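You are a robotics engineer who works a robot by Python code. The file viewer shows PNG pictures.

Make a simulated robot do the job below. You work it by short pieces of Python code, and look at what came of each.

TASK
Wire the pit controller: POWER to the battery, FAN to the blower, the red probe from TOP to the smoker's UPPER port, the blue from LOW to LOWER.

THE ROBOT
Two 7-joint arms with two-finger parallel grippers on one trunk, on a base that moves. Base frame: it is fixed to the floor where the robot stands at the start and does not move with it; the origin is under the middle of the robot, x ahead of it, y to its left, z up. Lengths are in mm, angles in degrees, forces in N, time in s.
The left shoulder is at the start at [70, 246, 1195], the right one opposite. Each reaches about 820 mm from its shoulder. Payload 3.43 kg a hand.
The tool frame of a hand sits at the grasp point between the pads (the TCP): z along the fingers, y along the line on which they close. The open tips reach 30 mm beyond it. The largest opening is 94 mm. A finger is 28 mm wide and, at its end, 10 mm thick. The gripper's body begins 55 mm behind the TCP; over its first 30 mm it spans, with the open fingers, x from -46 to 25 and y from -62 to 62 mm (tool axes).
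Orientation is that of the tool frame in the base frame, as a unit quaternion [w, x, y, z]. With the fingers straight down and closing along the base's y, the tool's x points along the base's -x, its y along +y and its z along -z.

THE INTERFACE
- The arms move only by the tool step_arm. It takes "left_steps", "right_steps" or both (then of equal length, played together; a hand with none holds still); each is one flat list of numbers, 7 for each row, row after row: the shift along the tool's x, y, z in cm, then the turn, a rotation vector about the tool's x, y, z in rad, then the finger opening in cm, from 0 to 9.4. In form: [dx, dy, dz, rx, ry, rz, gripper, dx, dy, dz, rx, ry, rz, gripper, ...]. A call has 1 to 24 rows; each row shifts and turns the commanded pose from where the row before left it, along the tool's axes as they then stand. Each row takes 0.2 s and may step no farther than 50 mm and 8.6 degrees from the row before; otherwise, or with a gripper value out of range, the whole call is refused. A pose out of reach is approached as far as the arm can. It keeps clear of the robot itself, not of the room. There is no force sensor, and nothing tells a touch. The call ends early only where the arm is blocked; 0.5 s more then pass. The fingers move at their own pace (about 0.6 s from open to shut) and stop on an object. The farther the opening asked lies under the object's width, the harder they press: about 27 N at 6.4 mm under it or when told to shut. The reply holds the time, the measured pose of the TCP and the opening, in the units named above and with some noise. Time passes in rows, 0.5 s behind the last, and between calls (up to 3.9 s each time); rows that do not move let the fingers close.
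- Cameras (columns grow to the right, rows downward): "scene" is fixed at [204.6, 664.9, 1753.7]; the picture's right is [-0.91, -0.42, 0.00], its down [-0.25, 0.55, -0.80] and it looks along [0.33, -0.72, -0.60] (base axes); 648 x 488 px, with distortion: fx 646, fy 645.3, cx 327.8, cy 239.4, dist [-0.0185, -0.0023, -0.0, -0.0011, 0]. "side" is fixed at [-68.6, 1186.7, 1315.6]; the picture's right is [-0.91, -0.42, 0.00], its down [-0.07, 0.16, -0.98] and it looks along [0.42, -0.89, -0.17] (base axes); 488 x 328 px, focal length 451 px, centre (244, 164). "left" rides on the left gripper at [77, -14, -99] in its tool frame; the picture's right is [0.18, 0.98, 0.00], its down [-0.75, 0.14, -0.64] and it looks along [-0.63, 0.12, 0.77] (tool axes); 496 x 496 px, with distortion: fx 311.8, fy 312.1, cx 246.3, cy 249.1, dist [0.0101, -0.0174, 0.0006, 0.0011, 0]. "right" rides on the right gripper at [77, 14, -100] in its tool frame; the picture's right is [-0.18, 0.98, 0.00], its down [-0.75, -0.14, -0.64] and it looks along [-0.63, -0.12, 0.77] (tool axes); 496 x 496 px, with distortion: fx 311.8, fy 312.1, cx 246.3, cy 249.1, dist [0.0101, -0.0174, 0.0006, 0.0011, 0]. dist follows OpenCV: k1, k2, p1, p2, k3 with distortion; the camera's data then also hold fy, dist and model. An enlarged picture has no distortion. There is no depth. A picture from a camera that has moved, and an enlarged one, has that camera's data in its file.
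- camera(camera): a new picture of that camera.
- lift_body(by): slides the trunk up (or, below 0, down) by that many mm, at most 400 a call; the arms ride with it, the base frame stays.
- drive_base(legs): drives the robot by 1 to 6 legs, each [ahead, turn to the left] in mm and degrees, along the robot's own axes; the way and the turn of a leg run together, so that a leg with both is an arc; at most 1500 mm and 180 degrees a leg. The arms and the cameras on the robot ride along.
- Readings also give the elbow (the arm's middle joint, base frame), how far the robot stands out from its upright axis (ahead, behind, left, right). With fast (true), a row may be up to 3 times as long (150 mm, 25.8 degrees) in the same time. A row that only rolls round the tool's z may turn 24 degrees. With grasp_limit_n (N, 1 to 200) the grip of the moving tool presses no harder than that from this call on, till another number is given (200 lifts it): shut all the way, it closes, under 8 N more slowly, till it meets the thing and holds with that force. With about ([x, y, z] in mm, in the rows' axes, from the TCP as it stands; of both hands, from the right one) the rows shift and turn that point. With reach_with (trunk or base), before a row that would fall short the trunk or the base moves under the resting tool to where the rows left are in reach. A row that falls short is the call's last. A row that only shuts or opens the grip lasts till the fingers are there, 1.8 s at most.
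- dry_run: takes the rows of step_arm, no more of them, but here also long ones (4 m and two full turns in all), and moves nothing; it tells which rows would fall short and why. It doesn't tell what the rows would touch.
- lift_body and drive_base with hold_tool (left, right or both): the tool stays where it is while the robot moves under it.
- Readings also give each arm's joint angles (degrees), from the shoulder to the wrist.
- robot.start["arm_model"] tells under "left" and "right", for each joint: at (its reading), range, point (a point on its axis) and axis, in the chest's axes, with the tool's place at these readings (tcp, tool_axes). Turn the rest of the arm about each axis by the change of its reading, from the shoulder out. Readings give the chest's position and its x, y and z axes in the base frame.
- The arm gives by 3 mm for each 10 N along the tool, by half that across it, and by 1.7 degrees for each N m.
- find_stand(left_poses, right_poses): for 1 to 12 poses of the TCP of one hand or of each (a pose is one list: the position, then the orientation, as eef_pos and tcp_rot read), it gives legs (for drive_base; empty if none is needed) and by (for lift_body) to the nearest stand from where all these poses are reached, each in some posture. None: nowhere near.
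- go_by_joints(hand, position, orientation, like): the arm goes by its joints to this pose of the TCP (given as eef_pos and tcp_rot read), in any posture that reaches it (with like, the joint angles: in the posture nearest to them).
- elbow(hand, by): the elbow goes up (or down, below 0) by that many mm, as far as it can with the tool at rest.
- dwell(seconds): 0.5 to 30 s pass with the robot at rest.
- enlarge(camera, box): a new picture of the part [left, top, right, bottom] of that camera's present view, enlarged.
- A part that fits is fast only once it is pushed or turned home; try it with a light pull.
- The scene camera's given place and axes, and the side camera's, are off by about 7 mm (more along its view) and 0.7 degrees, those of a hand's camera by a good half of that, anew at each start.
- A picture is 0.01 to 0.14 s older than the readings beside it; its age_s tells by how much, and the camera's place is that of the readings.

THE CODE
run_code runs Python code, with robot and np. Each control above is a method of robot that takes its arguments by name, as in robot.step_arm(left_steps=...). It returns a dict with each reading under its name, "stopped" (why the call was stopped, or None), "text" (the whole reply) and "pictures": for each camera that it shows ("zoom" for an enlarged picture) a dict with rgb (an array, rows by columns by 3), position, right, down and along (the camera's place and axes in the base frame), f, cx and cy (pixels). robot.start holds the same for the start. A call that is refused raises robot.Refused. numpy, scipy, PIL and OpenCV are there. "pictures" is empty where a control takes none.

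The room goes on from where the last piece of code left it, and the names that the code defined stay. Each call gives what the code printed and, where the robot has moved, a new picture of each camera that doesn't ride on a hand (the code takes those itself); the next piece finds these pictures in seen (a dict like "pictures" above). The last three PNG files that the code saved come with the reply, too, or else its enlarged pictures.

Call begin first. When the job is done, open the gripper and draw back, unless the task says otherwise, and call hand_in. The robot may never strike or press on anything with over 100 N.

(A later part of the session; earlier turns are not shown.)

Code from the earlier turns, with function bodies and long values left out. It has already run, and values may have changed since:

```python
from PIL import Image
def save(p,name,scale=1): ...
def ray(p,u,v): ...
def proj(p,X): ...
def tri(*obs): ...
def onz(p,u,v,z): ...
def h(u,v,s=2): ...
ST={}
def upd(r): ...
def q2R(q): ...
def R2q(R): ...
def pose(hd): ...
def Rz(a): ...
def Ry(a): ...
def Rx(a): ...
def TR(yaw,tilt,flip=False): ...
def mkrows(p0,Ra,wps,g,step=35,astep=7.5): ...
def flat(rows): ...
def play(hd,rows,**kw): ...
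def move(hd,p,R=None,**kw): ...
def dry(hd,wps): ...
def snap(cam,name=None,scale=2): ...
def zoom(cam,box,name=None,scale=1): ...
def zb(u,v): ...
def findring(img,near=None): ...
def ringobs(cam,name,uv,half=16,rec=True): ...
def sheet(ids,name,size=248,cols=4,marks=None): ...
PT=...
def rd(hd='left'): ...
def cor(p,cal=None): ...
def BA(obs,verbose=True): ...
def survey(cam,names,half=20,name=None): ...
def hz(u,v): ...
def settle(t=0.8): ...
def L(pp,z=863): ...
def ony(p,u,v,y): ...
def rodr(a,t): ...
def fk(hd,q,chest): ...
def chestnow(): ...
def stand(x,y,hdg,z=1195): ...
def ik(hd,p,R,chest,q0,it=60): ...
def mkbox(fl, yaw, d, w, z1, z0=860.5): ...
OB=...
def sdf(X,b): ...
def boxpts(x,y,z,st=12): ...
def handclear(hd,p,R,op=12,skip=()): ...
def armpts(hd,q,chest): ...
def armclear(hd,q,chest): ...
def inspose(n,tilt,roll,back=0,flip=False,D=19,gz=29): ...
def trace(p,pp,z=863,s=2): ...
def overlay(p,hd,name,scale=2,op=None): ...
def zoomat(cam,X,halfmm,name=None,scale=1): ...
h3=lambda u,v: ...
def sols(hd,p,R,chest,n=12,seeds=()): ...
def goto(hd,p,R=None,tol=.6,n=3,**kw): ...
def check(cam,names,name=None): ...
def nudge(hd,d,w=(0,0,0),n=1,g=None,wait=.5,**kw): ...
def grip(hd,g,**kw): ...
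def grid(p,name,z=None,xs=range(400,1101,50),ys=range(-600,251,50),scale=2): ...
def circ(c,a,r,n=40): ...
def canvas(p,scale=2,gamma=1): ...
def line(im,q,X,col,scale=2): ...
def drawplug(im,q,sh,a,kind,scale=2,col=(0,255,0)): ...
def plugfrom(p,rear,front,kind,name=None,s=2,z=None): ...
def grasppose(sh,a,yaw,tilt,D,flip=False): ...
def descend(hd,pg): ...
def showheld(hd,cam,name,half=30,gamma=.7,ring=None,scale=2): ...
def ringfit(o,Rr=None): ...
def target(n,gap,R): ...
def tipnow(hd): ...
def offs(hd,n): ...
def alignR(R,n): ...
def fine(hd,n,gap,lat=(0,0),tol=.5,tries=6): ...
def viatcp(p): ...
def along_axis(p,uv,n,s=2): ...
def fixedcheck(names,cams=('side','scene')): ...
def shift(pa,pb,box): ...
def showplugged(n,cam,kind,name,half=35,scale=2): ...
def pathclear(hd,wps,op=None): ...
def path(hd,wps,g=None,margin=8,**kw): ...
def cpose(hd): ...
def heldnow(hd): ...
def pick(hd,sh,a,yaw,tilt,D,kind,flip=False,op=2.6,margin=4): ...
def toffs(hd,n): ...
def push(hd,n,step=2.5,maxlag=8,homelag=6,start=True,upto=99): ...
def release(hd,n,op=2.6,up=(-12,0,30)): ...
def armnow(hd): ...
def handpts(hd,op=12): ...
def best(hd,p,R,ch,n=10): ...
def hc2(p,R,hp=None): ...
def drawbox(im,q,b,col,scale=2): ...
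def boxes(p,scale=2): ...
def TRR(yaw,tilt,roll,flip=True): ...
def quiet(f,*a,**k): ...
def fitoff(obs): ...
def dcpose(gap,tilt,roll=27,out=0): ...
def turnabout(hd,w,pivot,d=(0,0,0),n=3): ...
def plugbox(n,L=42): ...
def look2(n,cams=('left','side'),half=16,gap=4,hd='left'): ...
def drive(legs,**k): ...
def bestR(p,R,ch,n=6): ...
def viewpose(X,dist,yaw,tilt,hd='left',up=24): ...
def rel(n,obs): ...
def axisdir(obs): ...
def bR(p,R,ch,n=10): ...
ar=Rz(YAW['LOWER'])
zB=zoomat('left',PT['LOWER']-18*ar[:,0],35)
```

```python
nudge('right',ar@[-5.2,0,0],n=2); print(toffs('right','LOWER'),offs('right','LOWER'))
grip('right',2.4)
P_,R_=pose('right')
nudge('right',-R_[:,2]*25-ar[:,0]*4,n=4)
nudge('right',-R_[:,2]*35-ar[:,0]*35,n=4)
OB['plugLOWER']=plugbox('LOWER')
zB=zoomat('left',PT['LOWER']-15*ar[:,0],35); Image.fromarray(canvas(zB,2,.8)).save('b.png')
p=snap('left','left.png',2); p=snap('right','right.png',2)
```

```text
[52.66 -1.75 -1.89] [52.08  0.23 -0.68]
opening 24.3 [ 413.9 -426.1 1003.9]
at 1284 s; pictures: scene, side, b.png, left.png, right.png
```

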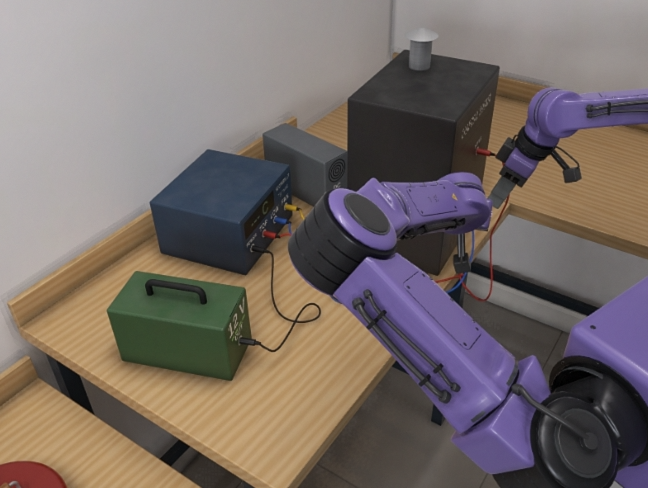

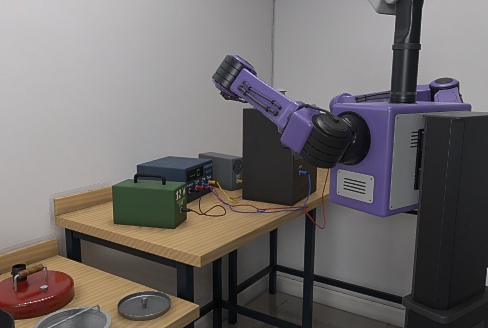

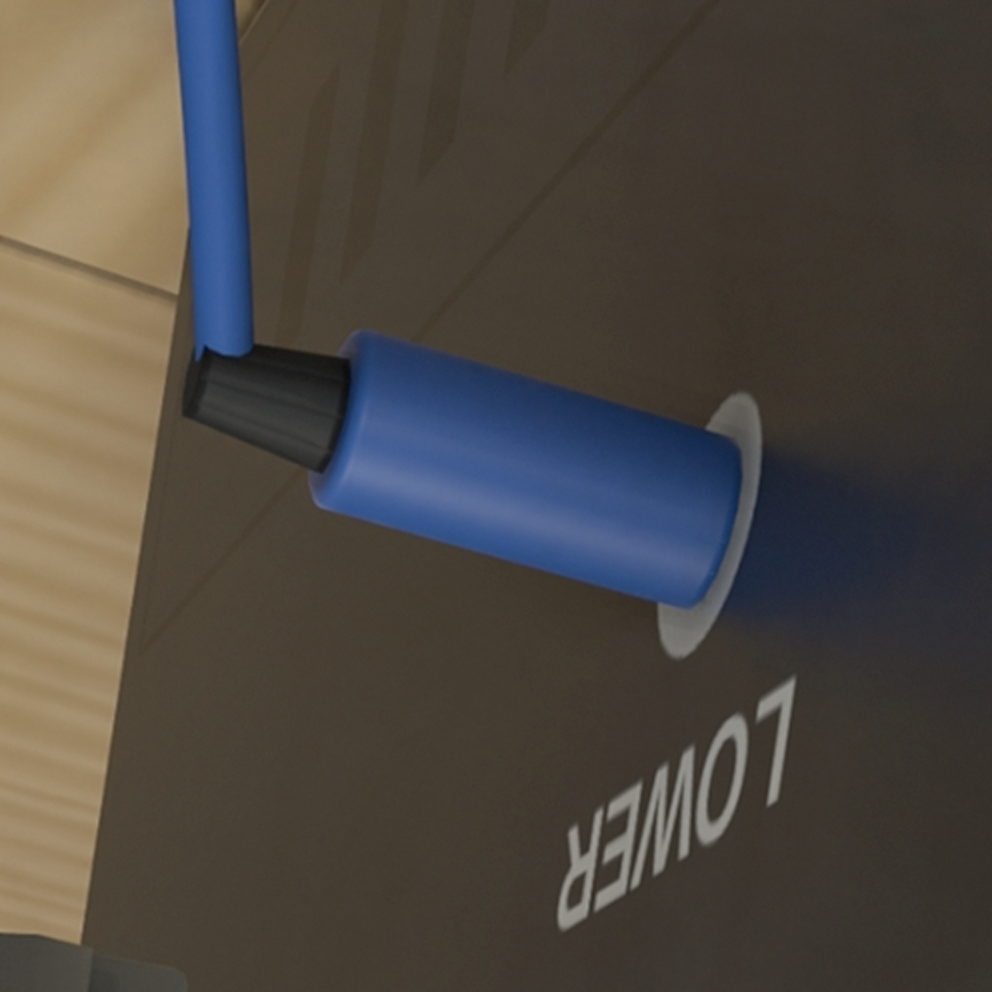

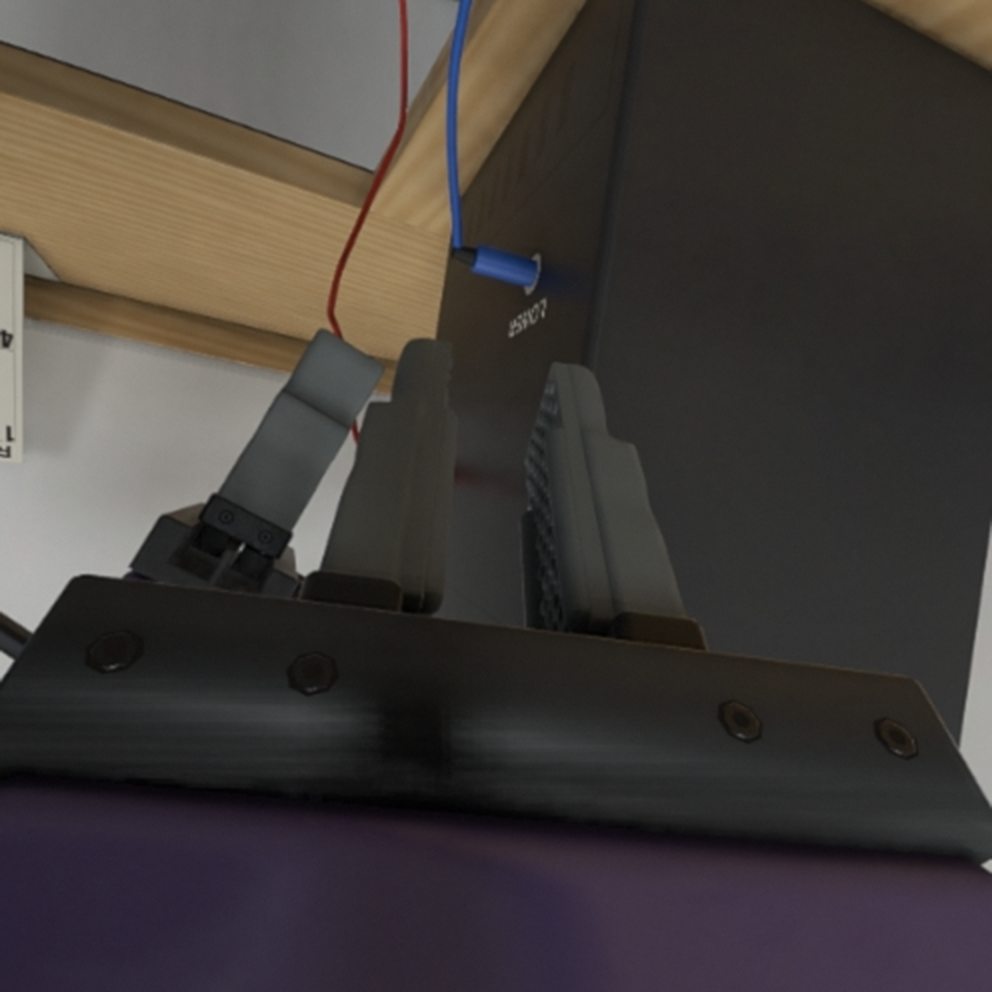

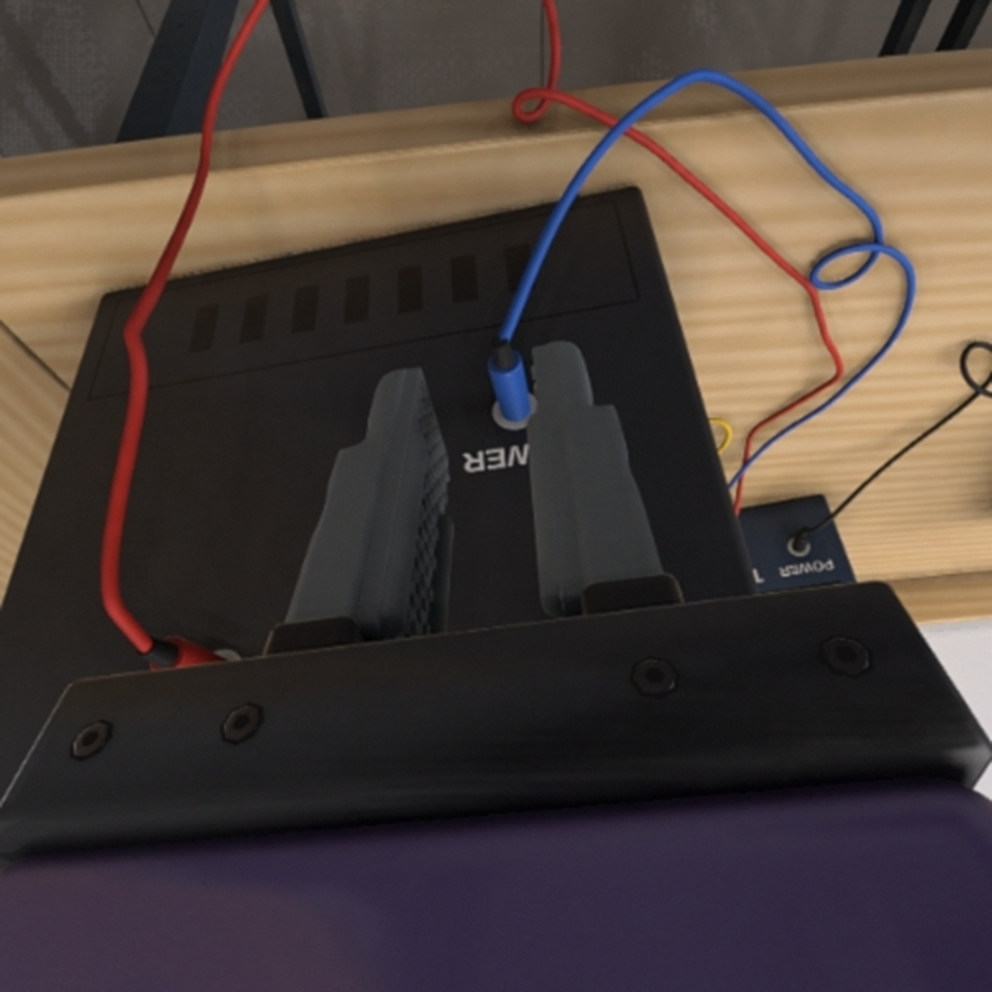

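```python
P_,R_=pose('right')
move('right',[260,-430,1150],R_,step=22)
move('left',pose('left')[0]+[-15,0,85],None,step=22); settle(.5)
zB=zoomat('left',PT['UPPER']-15*ar[:,0],35); Image.fromarray(canvas(zB,2,.7)).save('a.png')
wl=[([440,-170,1140],TR(-80,20)),([560,-120,1110],TR(-130,0)),([670,-200,1070],TR(-30,-8,True))]
print(pathclear('left',wl)); r=dry('left',wl)
```

```text
right at [ 260.5 -429.4 1151. ] err [0.5 0.6 1. ] rot err [-0.01 -0.25 -0.  ] open 24.3
left at [ 380.3 -277.5 1165.8] err [ 1.   0.2 -0.7] rot err [0. 0. 0.] open 21.8
{'finger': (71.8, 'smoker'), 'body': (108.5, 'smoker'), 'neck': (127.5, 'smoker'), 'cam': (151.9, 'ctl'), 'wrist': (115.9, 'smoker')}
left hand would fall short: row 3 (row 3: the arm is stretched; short by 51.0 mm and 28.0 degrees; no clear posture reaches the last pose from here; it does with the base 200.0 mm ahead and 0.0 to the left; with reach_with the robot looks for a place from which the rows are in reach)
at 1288 s; pictures: scene, side, a.png
```

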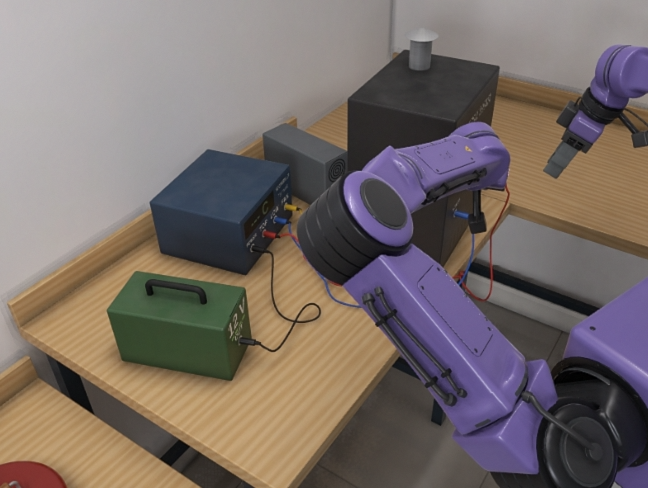

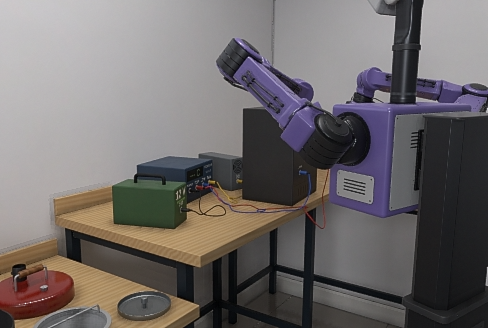

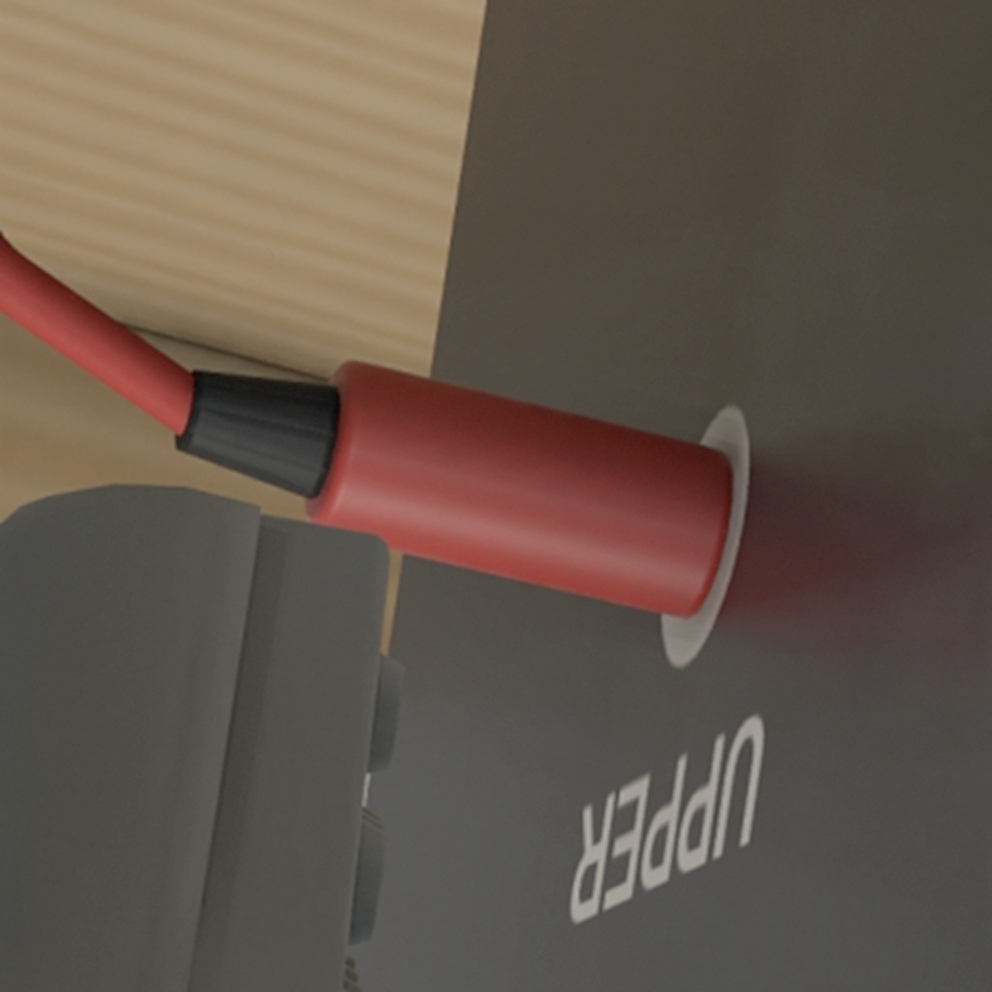

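```python
wl=[([450,-170,1150],TR(-80,35)),([600,-130,1140],TR(-80,30)),([720,-130,1110],TR(-80,35))]
print(pathclear('left',wl)); r=dry('left',wl)
if 'every row' in r['text']:
    path('left',wl,g=9.0,step=28); settle(.6); print(armnow('left'))
    p=snap('left','left.png',2)
    z=zoomat('left',[805,-300,912],75); Image.fromarray(canvas(z,2,.65)).save('a.png')
    z=zoomat('left',[765,-455,905],85); Image.fromarray(canvas(z,2,.65)).save('b.png')
```

```text
{'finger': (71.1, 'smoker'), 'body': (115.9, 'smoker'), 'neck': (165.0, 'handle'), 'cam': (120.3, 'handle'), 'wrist': (196.9, 'handle')}
every row is in reach
left at [ 720.9 -128.8 1107.5] err [ 0.9  1.2 -2.5] rot err [-0.31  0.1  -0.17] open 89.7
(182.8, 'handle')
at 1292 s; pictures: scene, side, left.png, a.png, b.png
```

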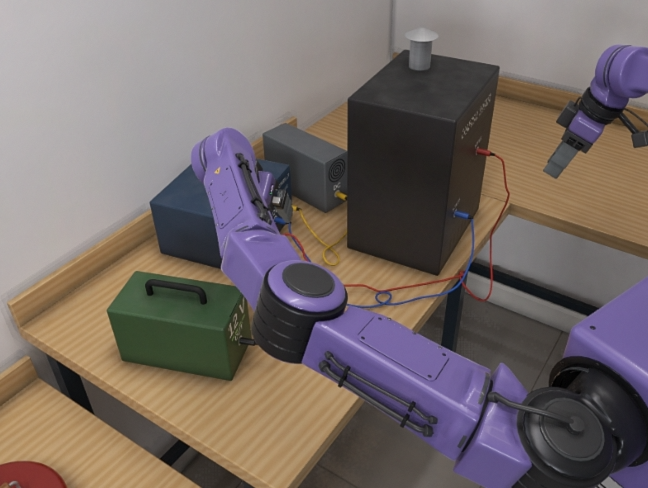

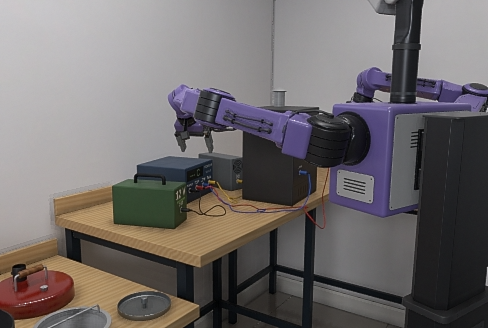

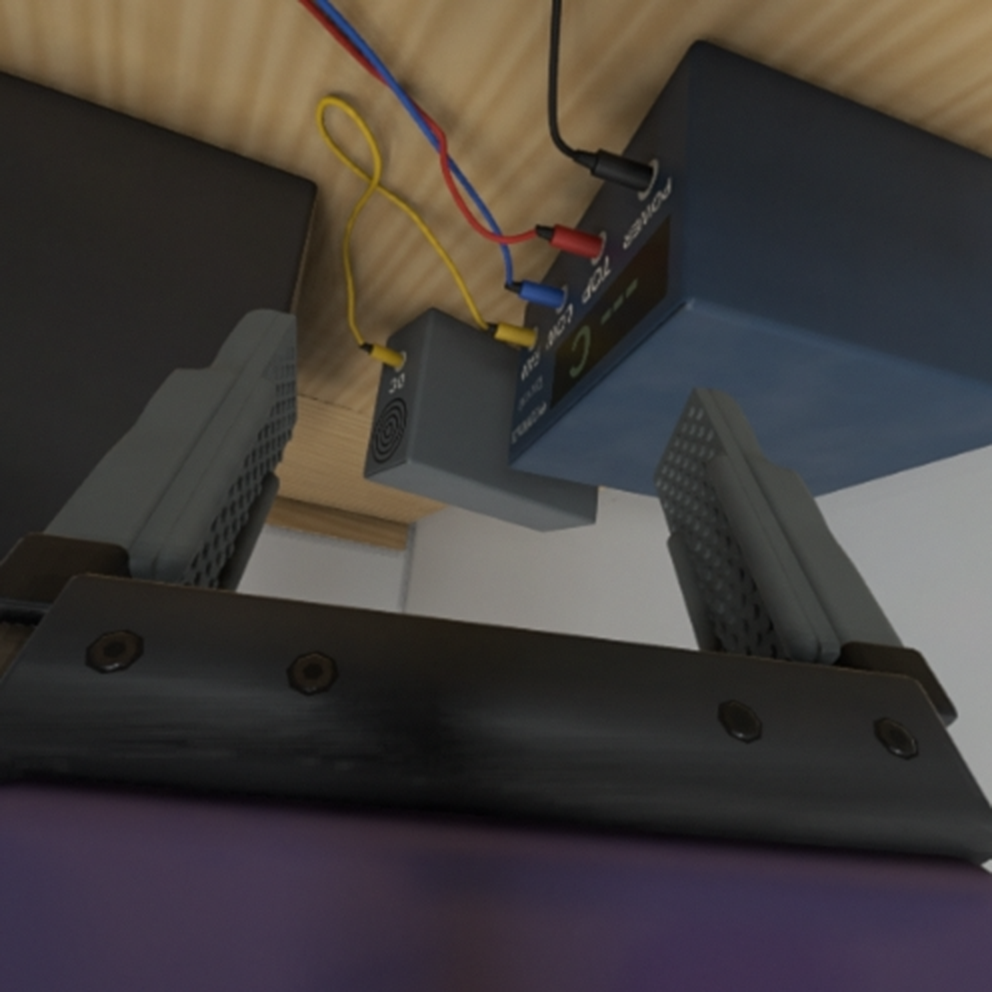

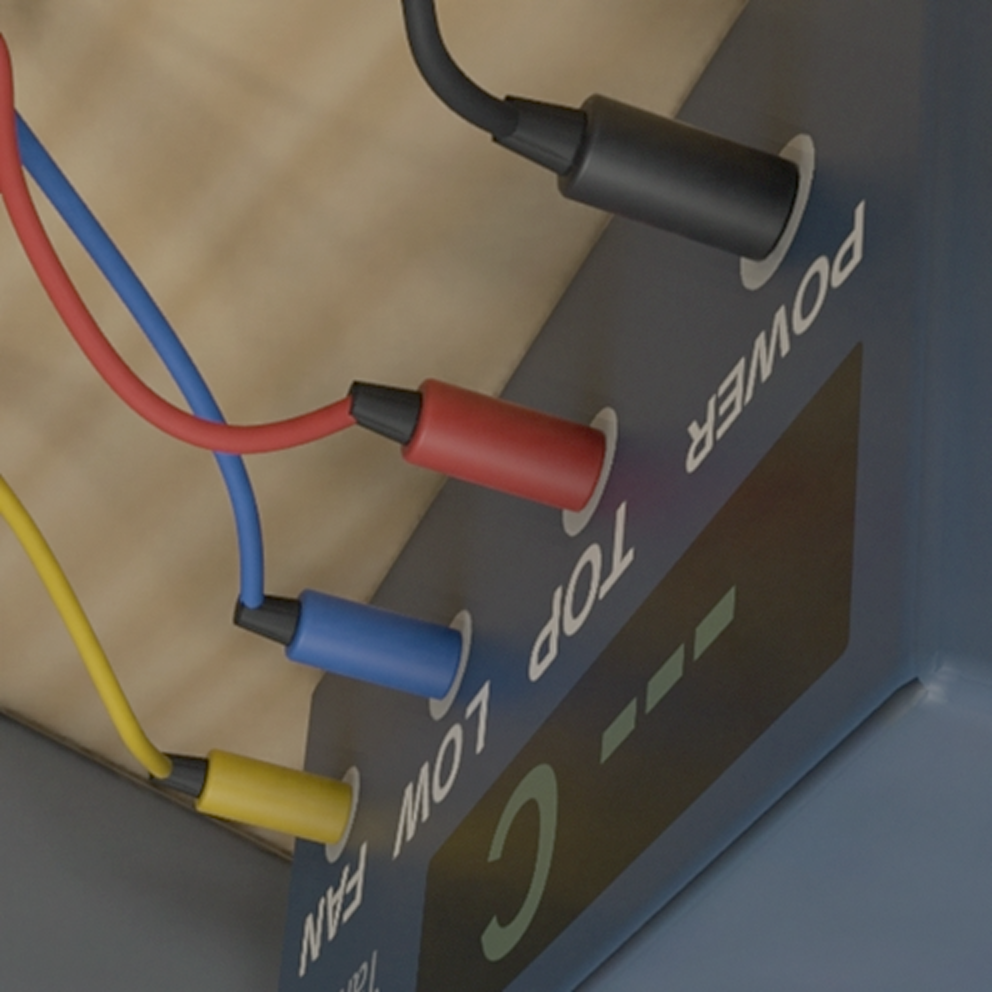

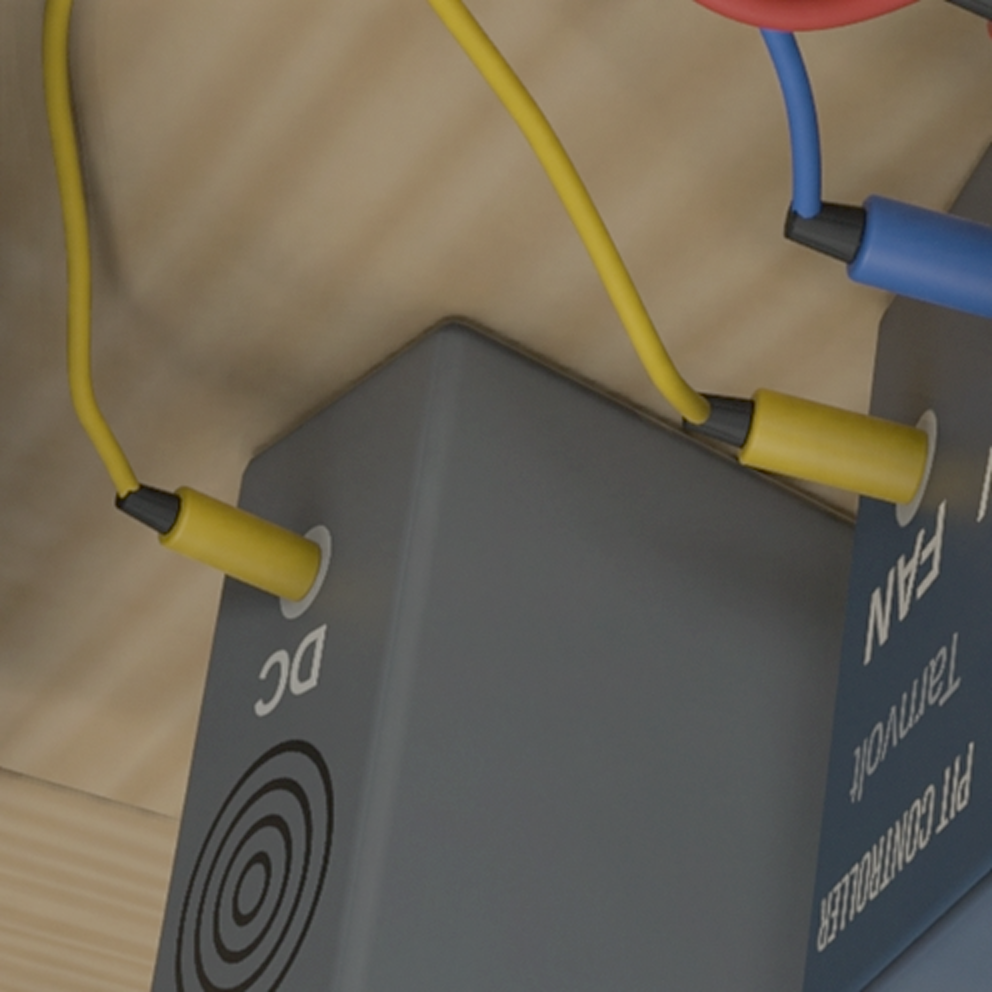

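```python
path('left',[([640,20,1110],TR(-80,15)),([620,90,1090],TR(-80,0))],step=28); settle(.6)
z=zoomat('left',PT['OUT']-[15,3,0],35); Image.fromarray(canvas(z,2,.6)).save('a.png')
path('left',[([520,120,1130],TR(-80,0))],step=28)
grip('right',8.0)
drive([[-220,0]])
upd(robot.dwell(seconds=4))
z2=zoomat('scene',[640,-280,930],360,'sc.png',2)
s0=robot.start['pictures']['scene']['rgb']; s1=robot.camera(camera='scene')['pictures']['scene']['rgb']
Image.fromarray(np.hstack([s0,s1]).astype(np.uint8)).save('cmp.png')
print(pose('left')[0],pose('right')[0],ST['left_opening'],ST['right_opening'])
```

```text
left at [ 619.3   88.  1091.5] err [-0.7 -2.   1.5] rot err [-0.06 -0.25 -0.02] open 89.7
left at [ 521.2  119.6 1129.7] err [ 1.2 -0.4 -0.3] rot err [ 0.06  0.25 -0.02] open 89.7
opening 80.3 [ 260.2 -429.1 1151. ]
drive None [-196.8, 158.8, -29.3] [ 330.7  227.8 1129.7]
[ 328.7  229.3 1130.6] [  69.7 -320.6 1150.1] 89.7 80.3
at 1304 s; pictures: scene, side, a.png, sc.png, cmp.png
```

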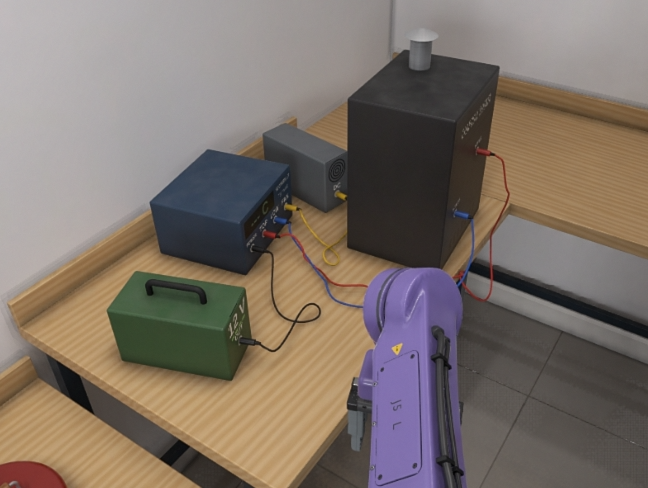

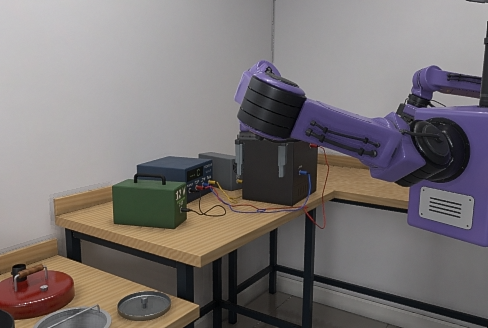

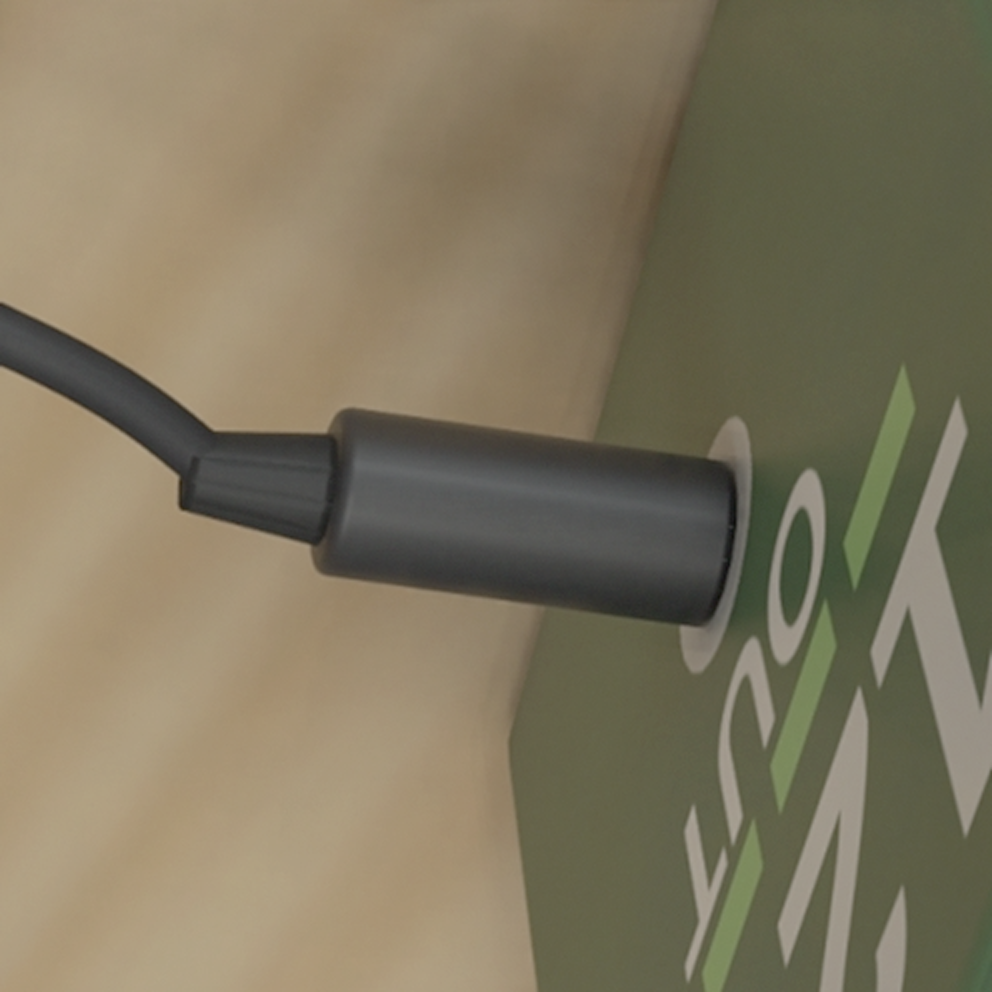

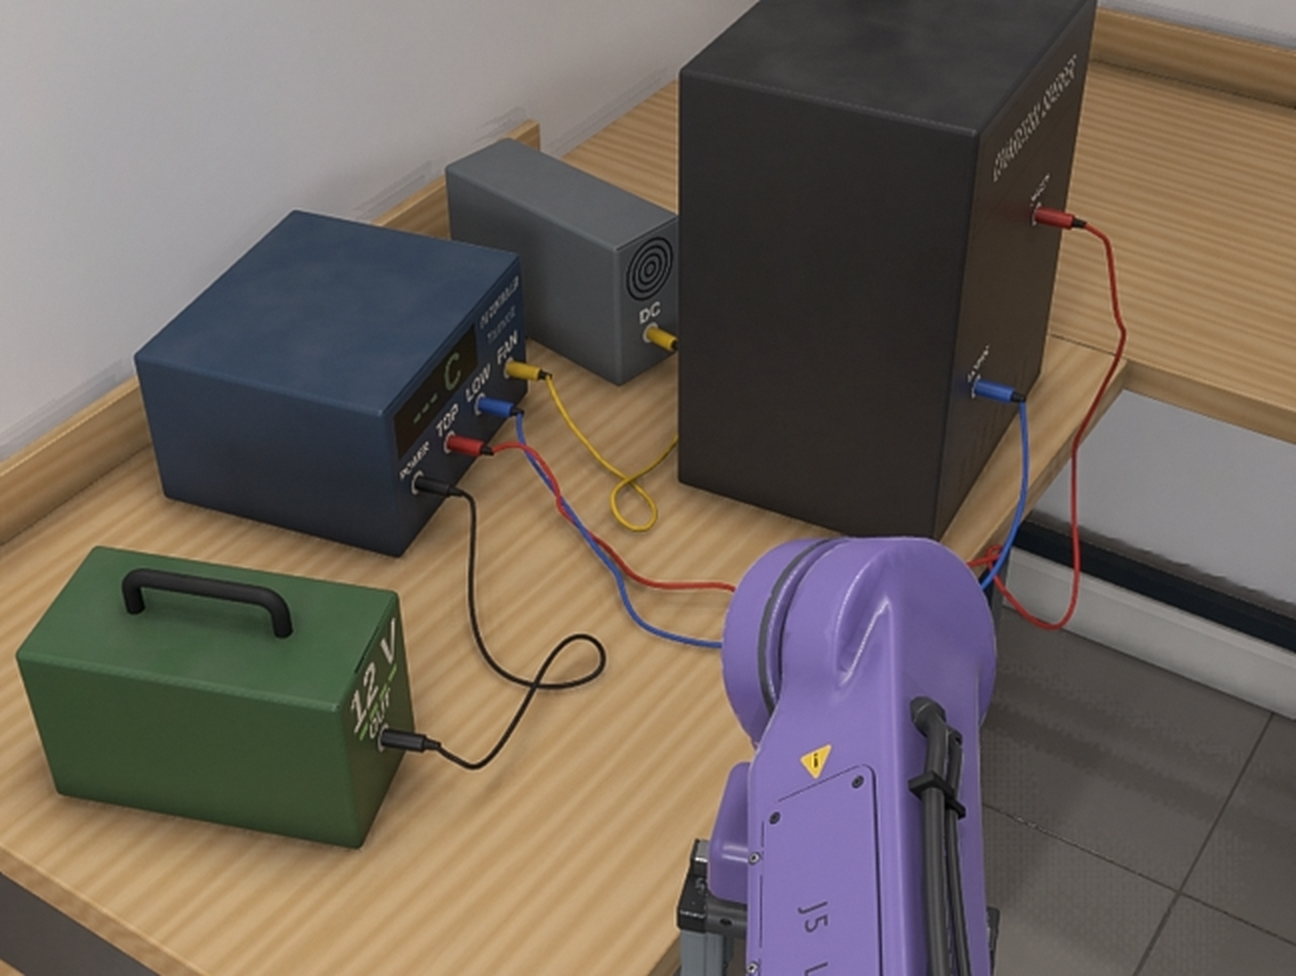

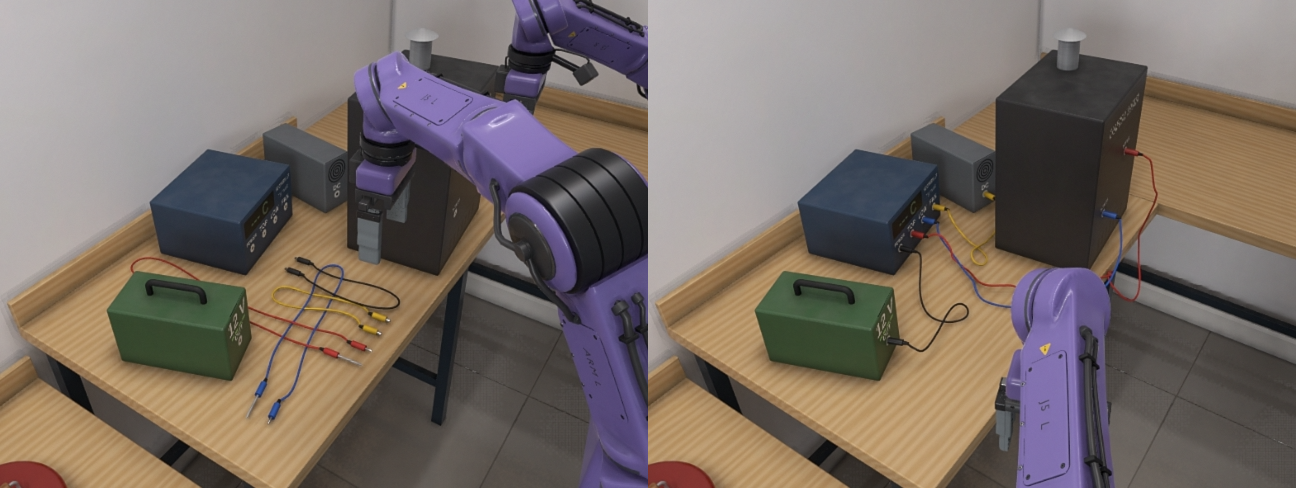

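Request:
hand_in()

```text
Handed in.
```

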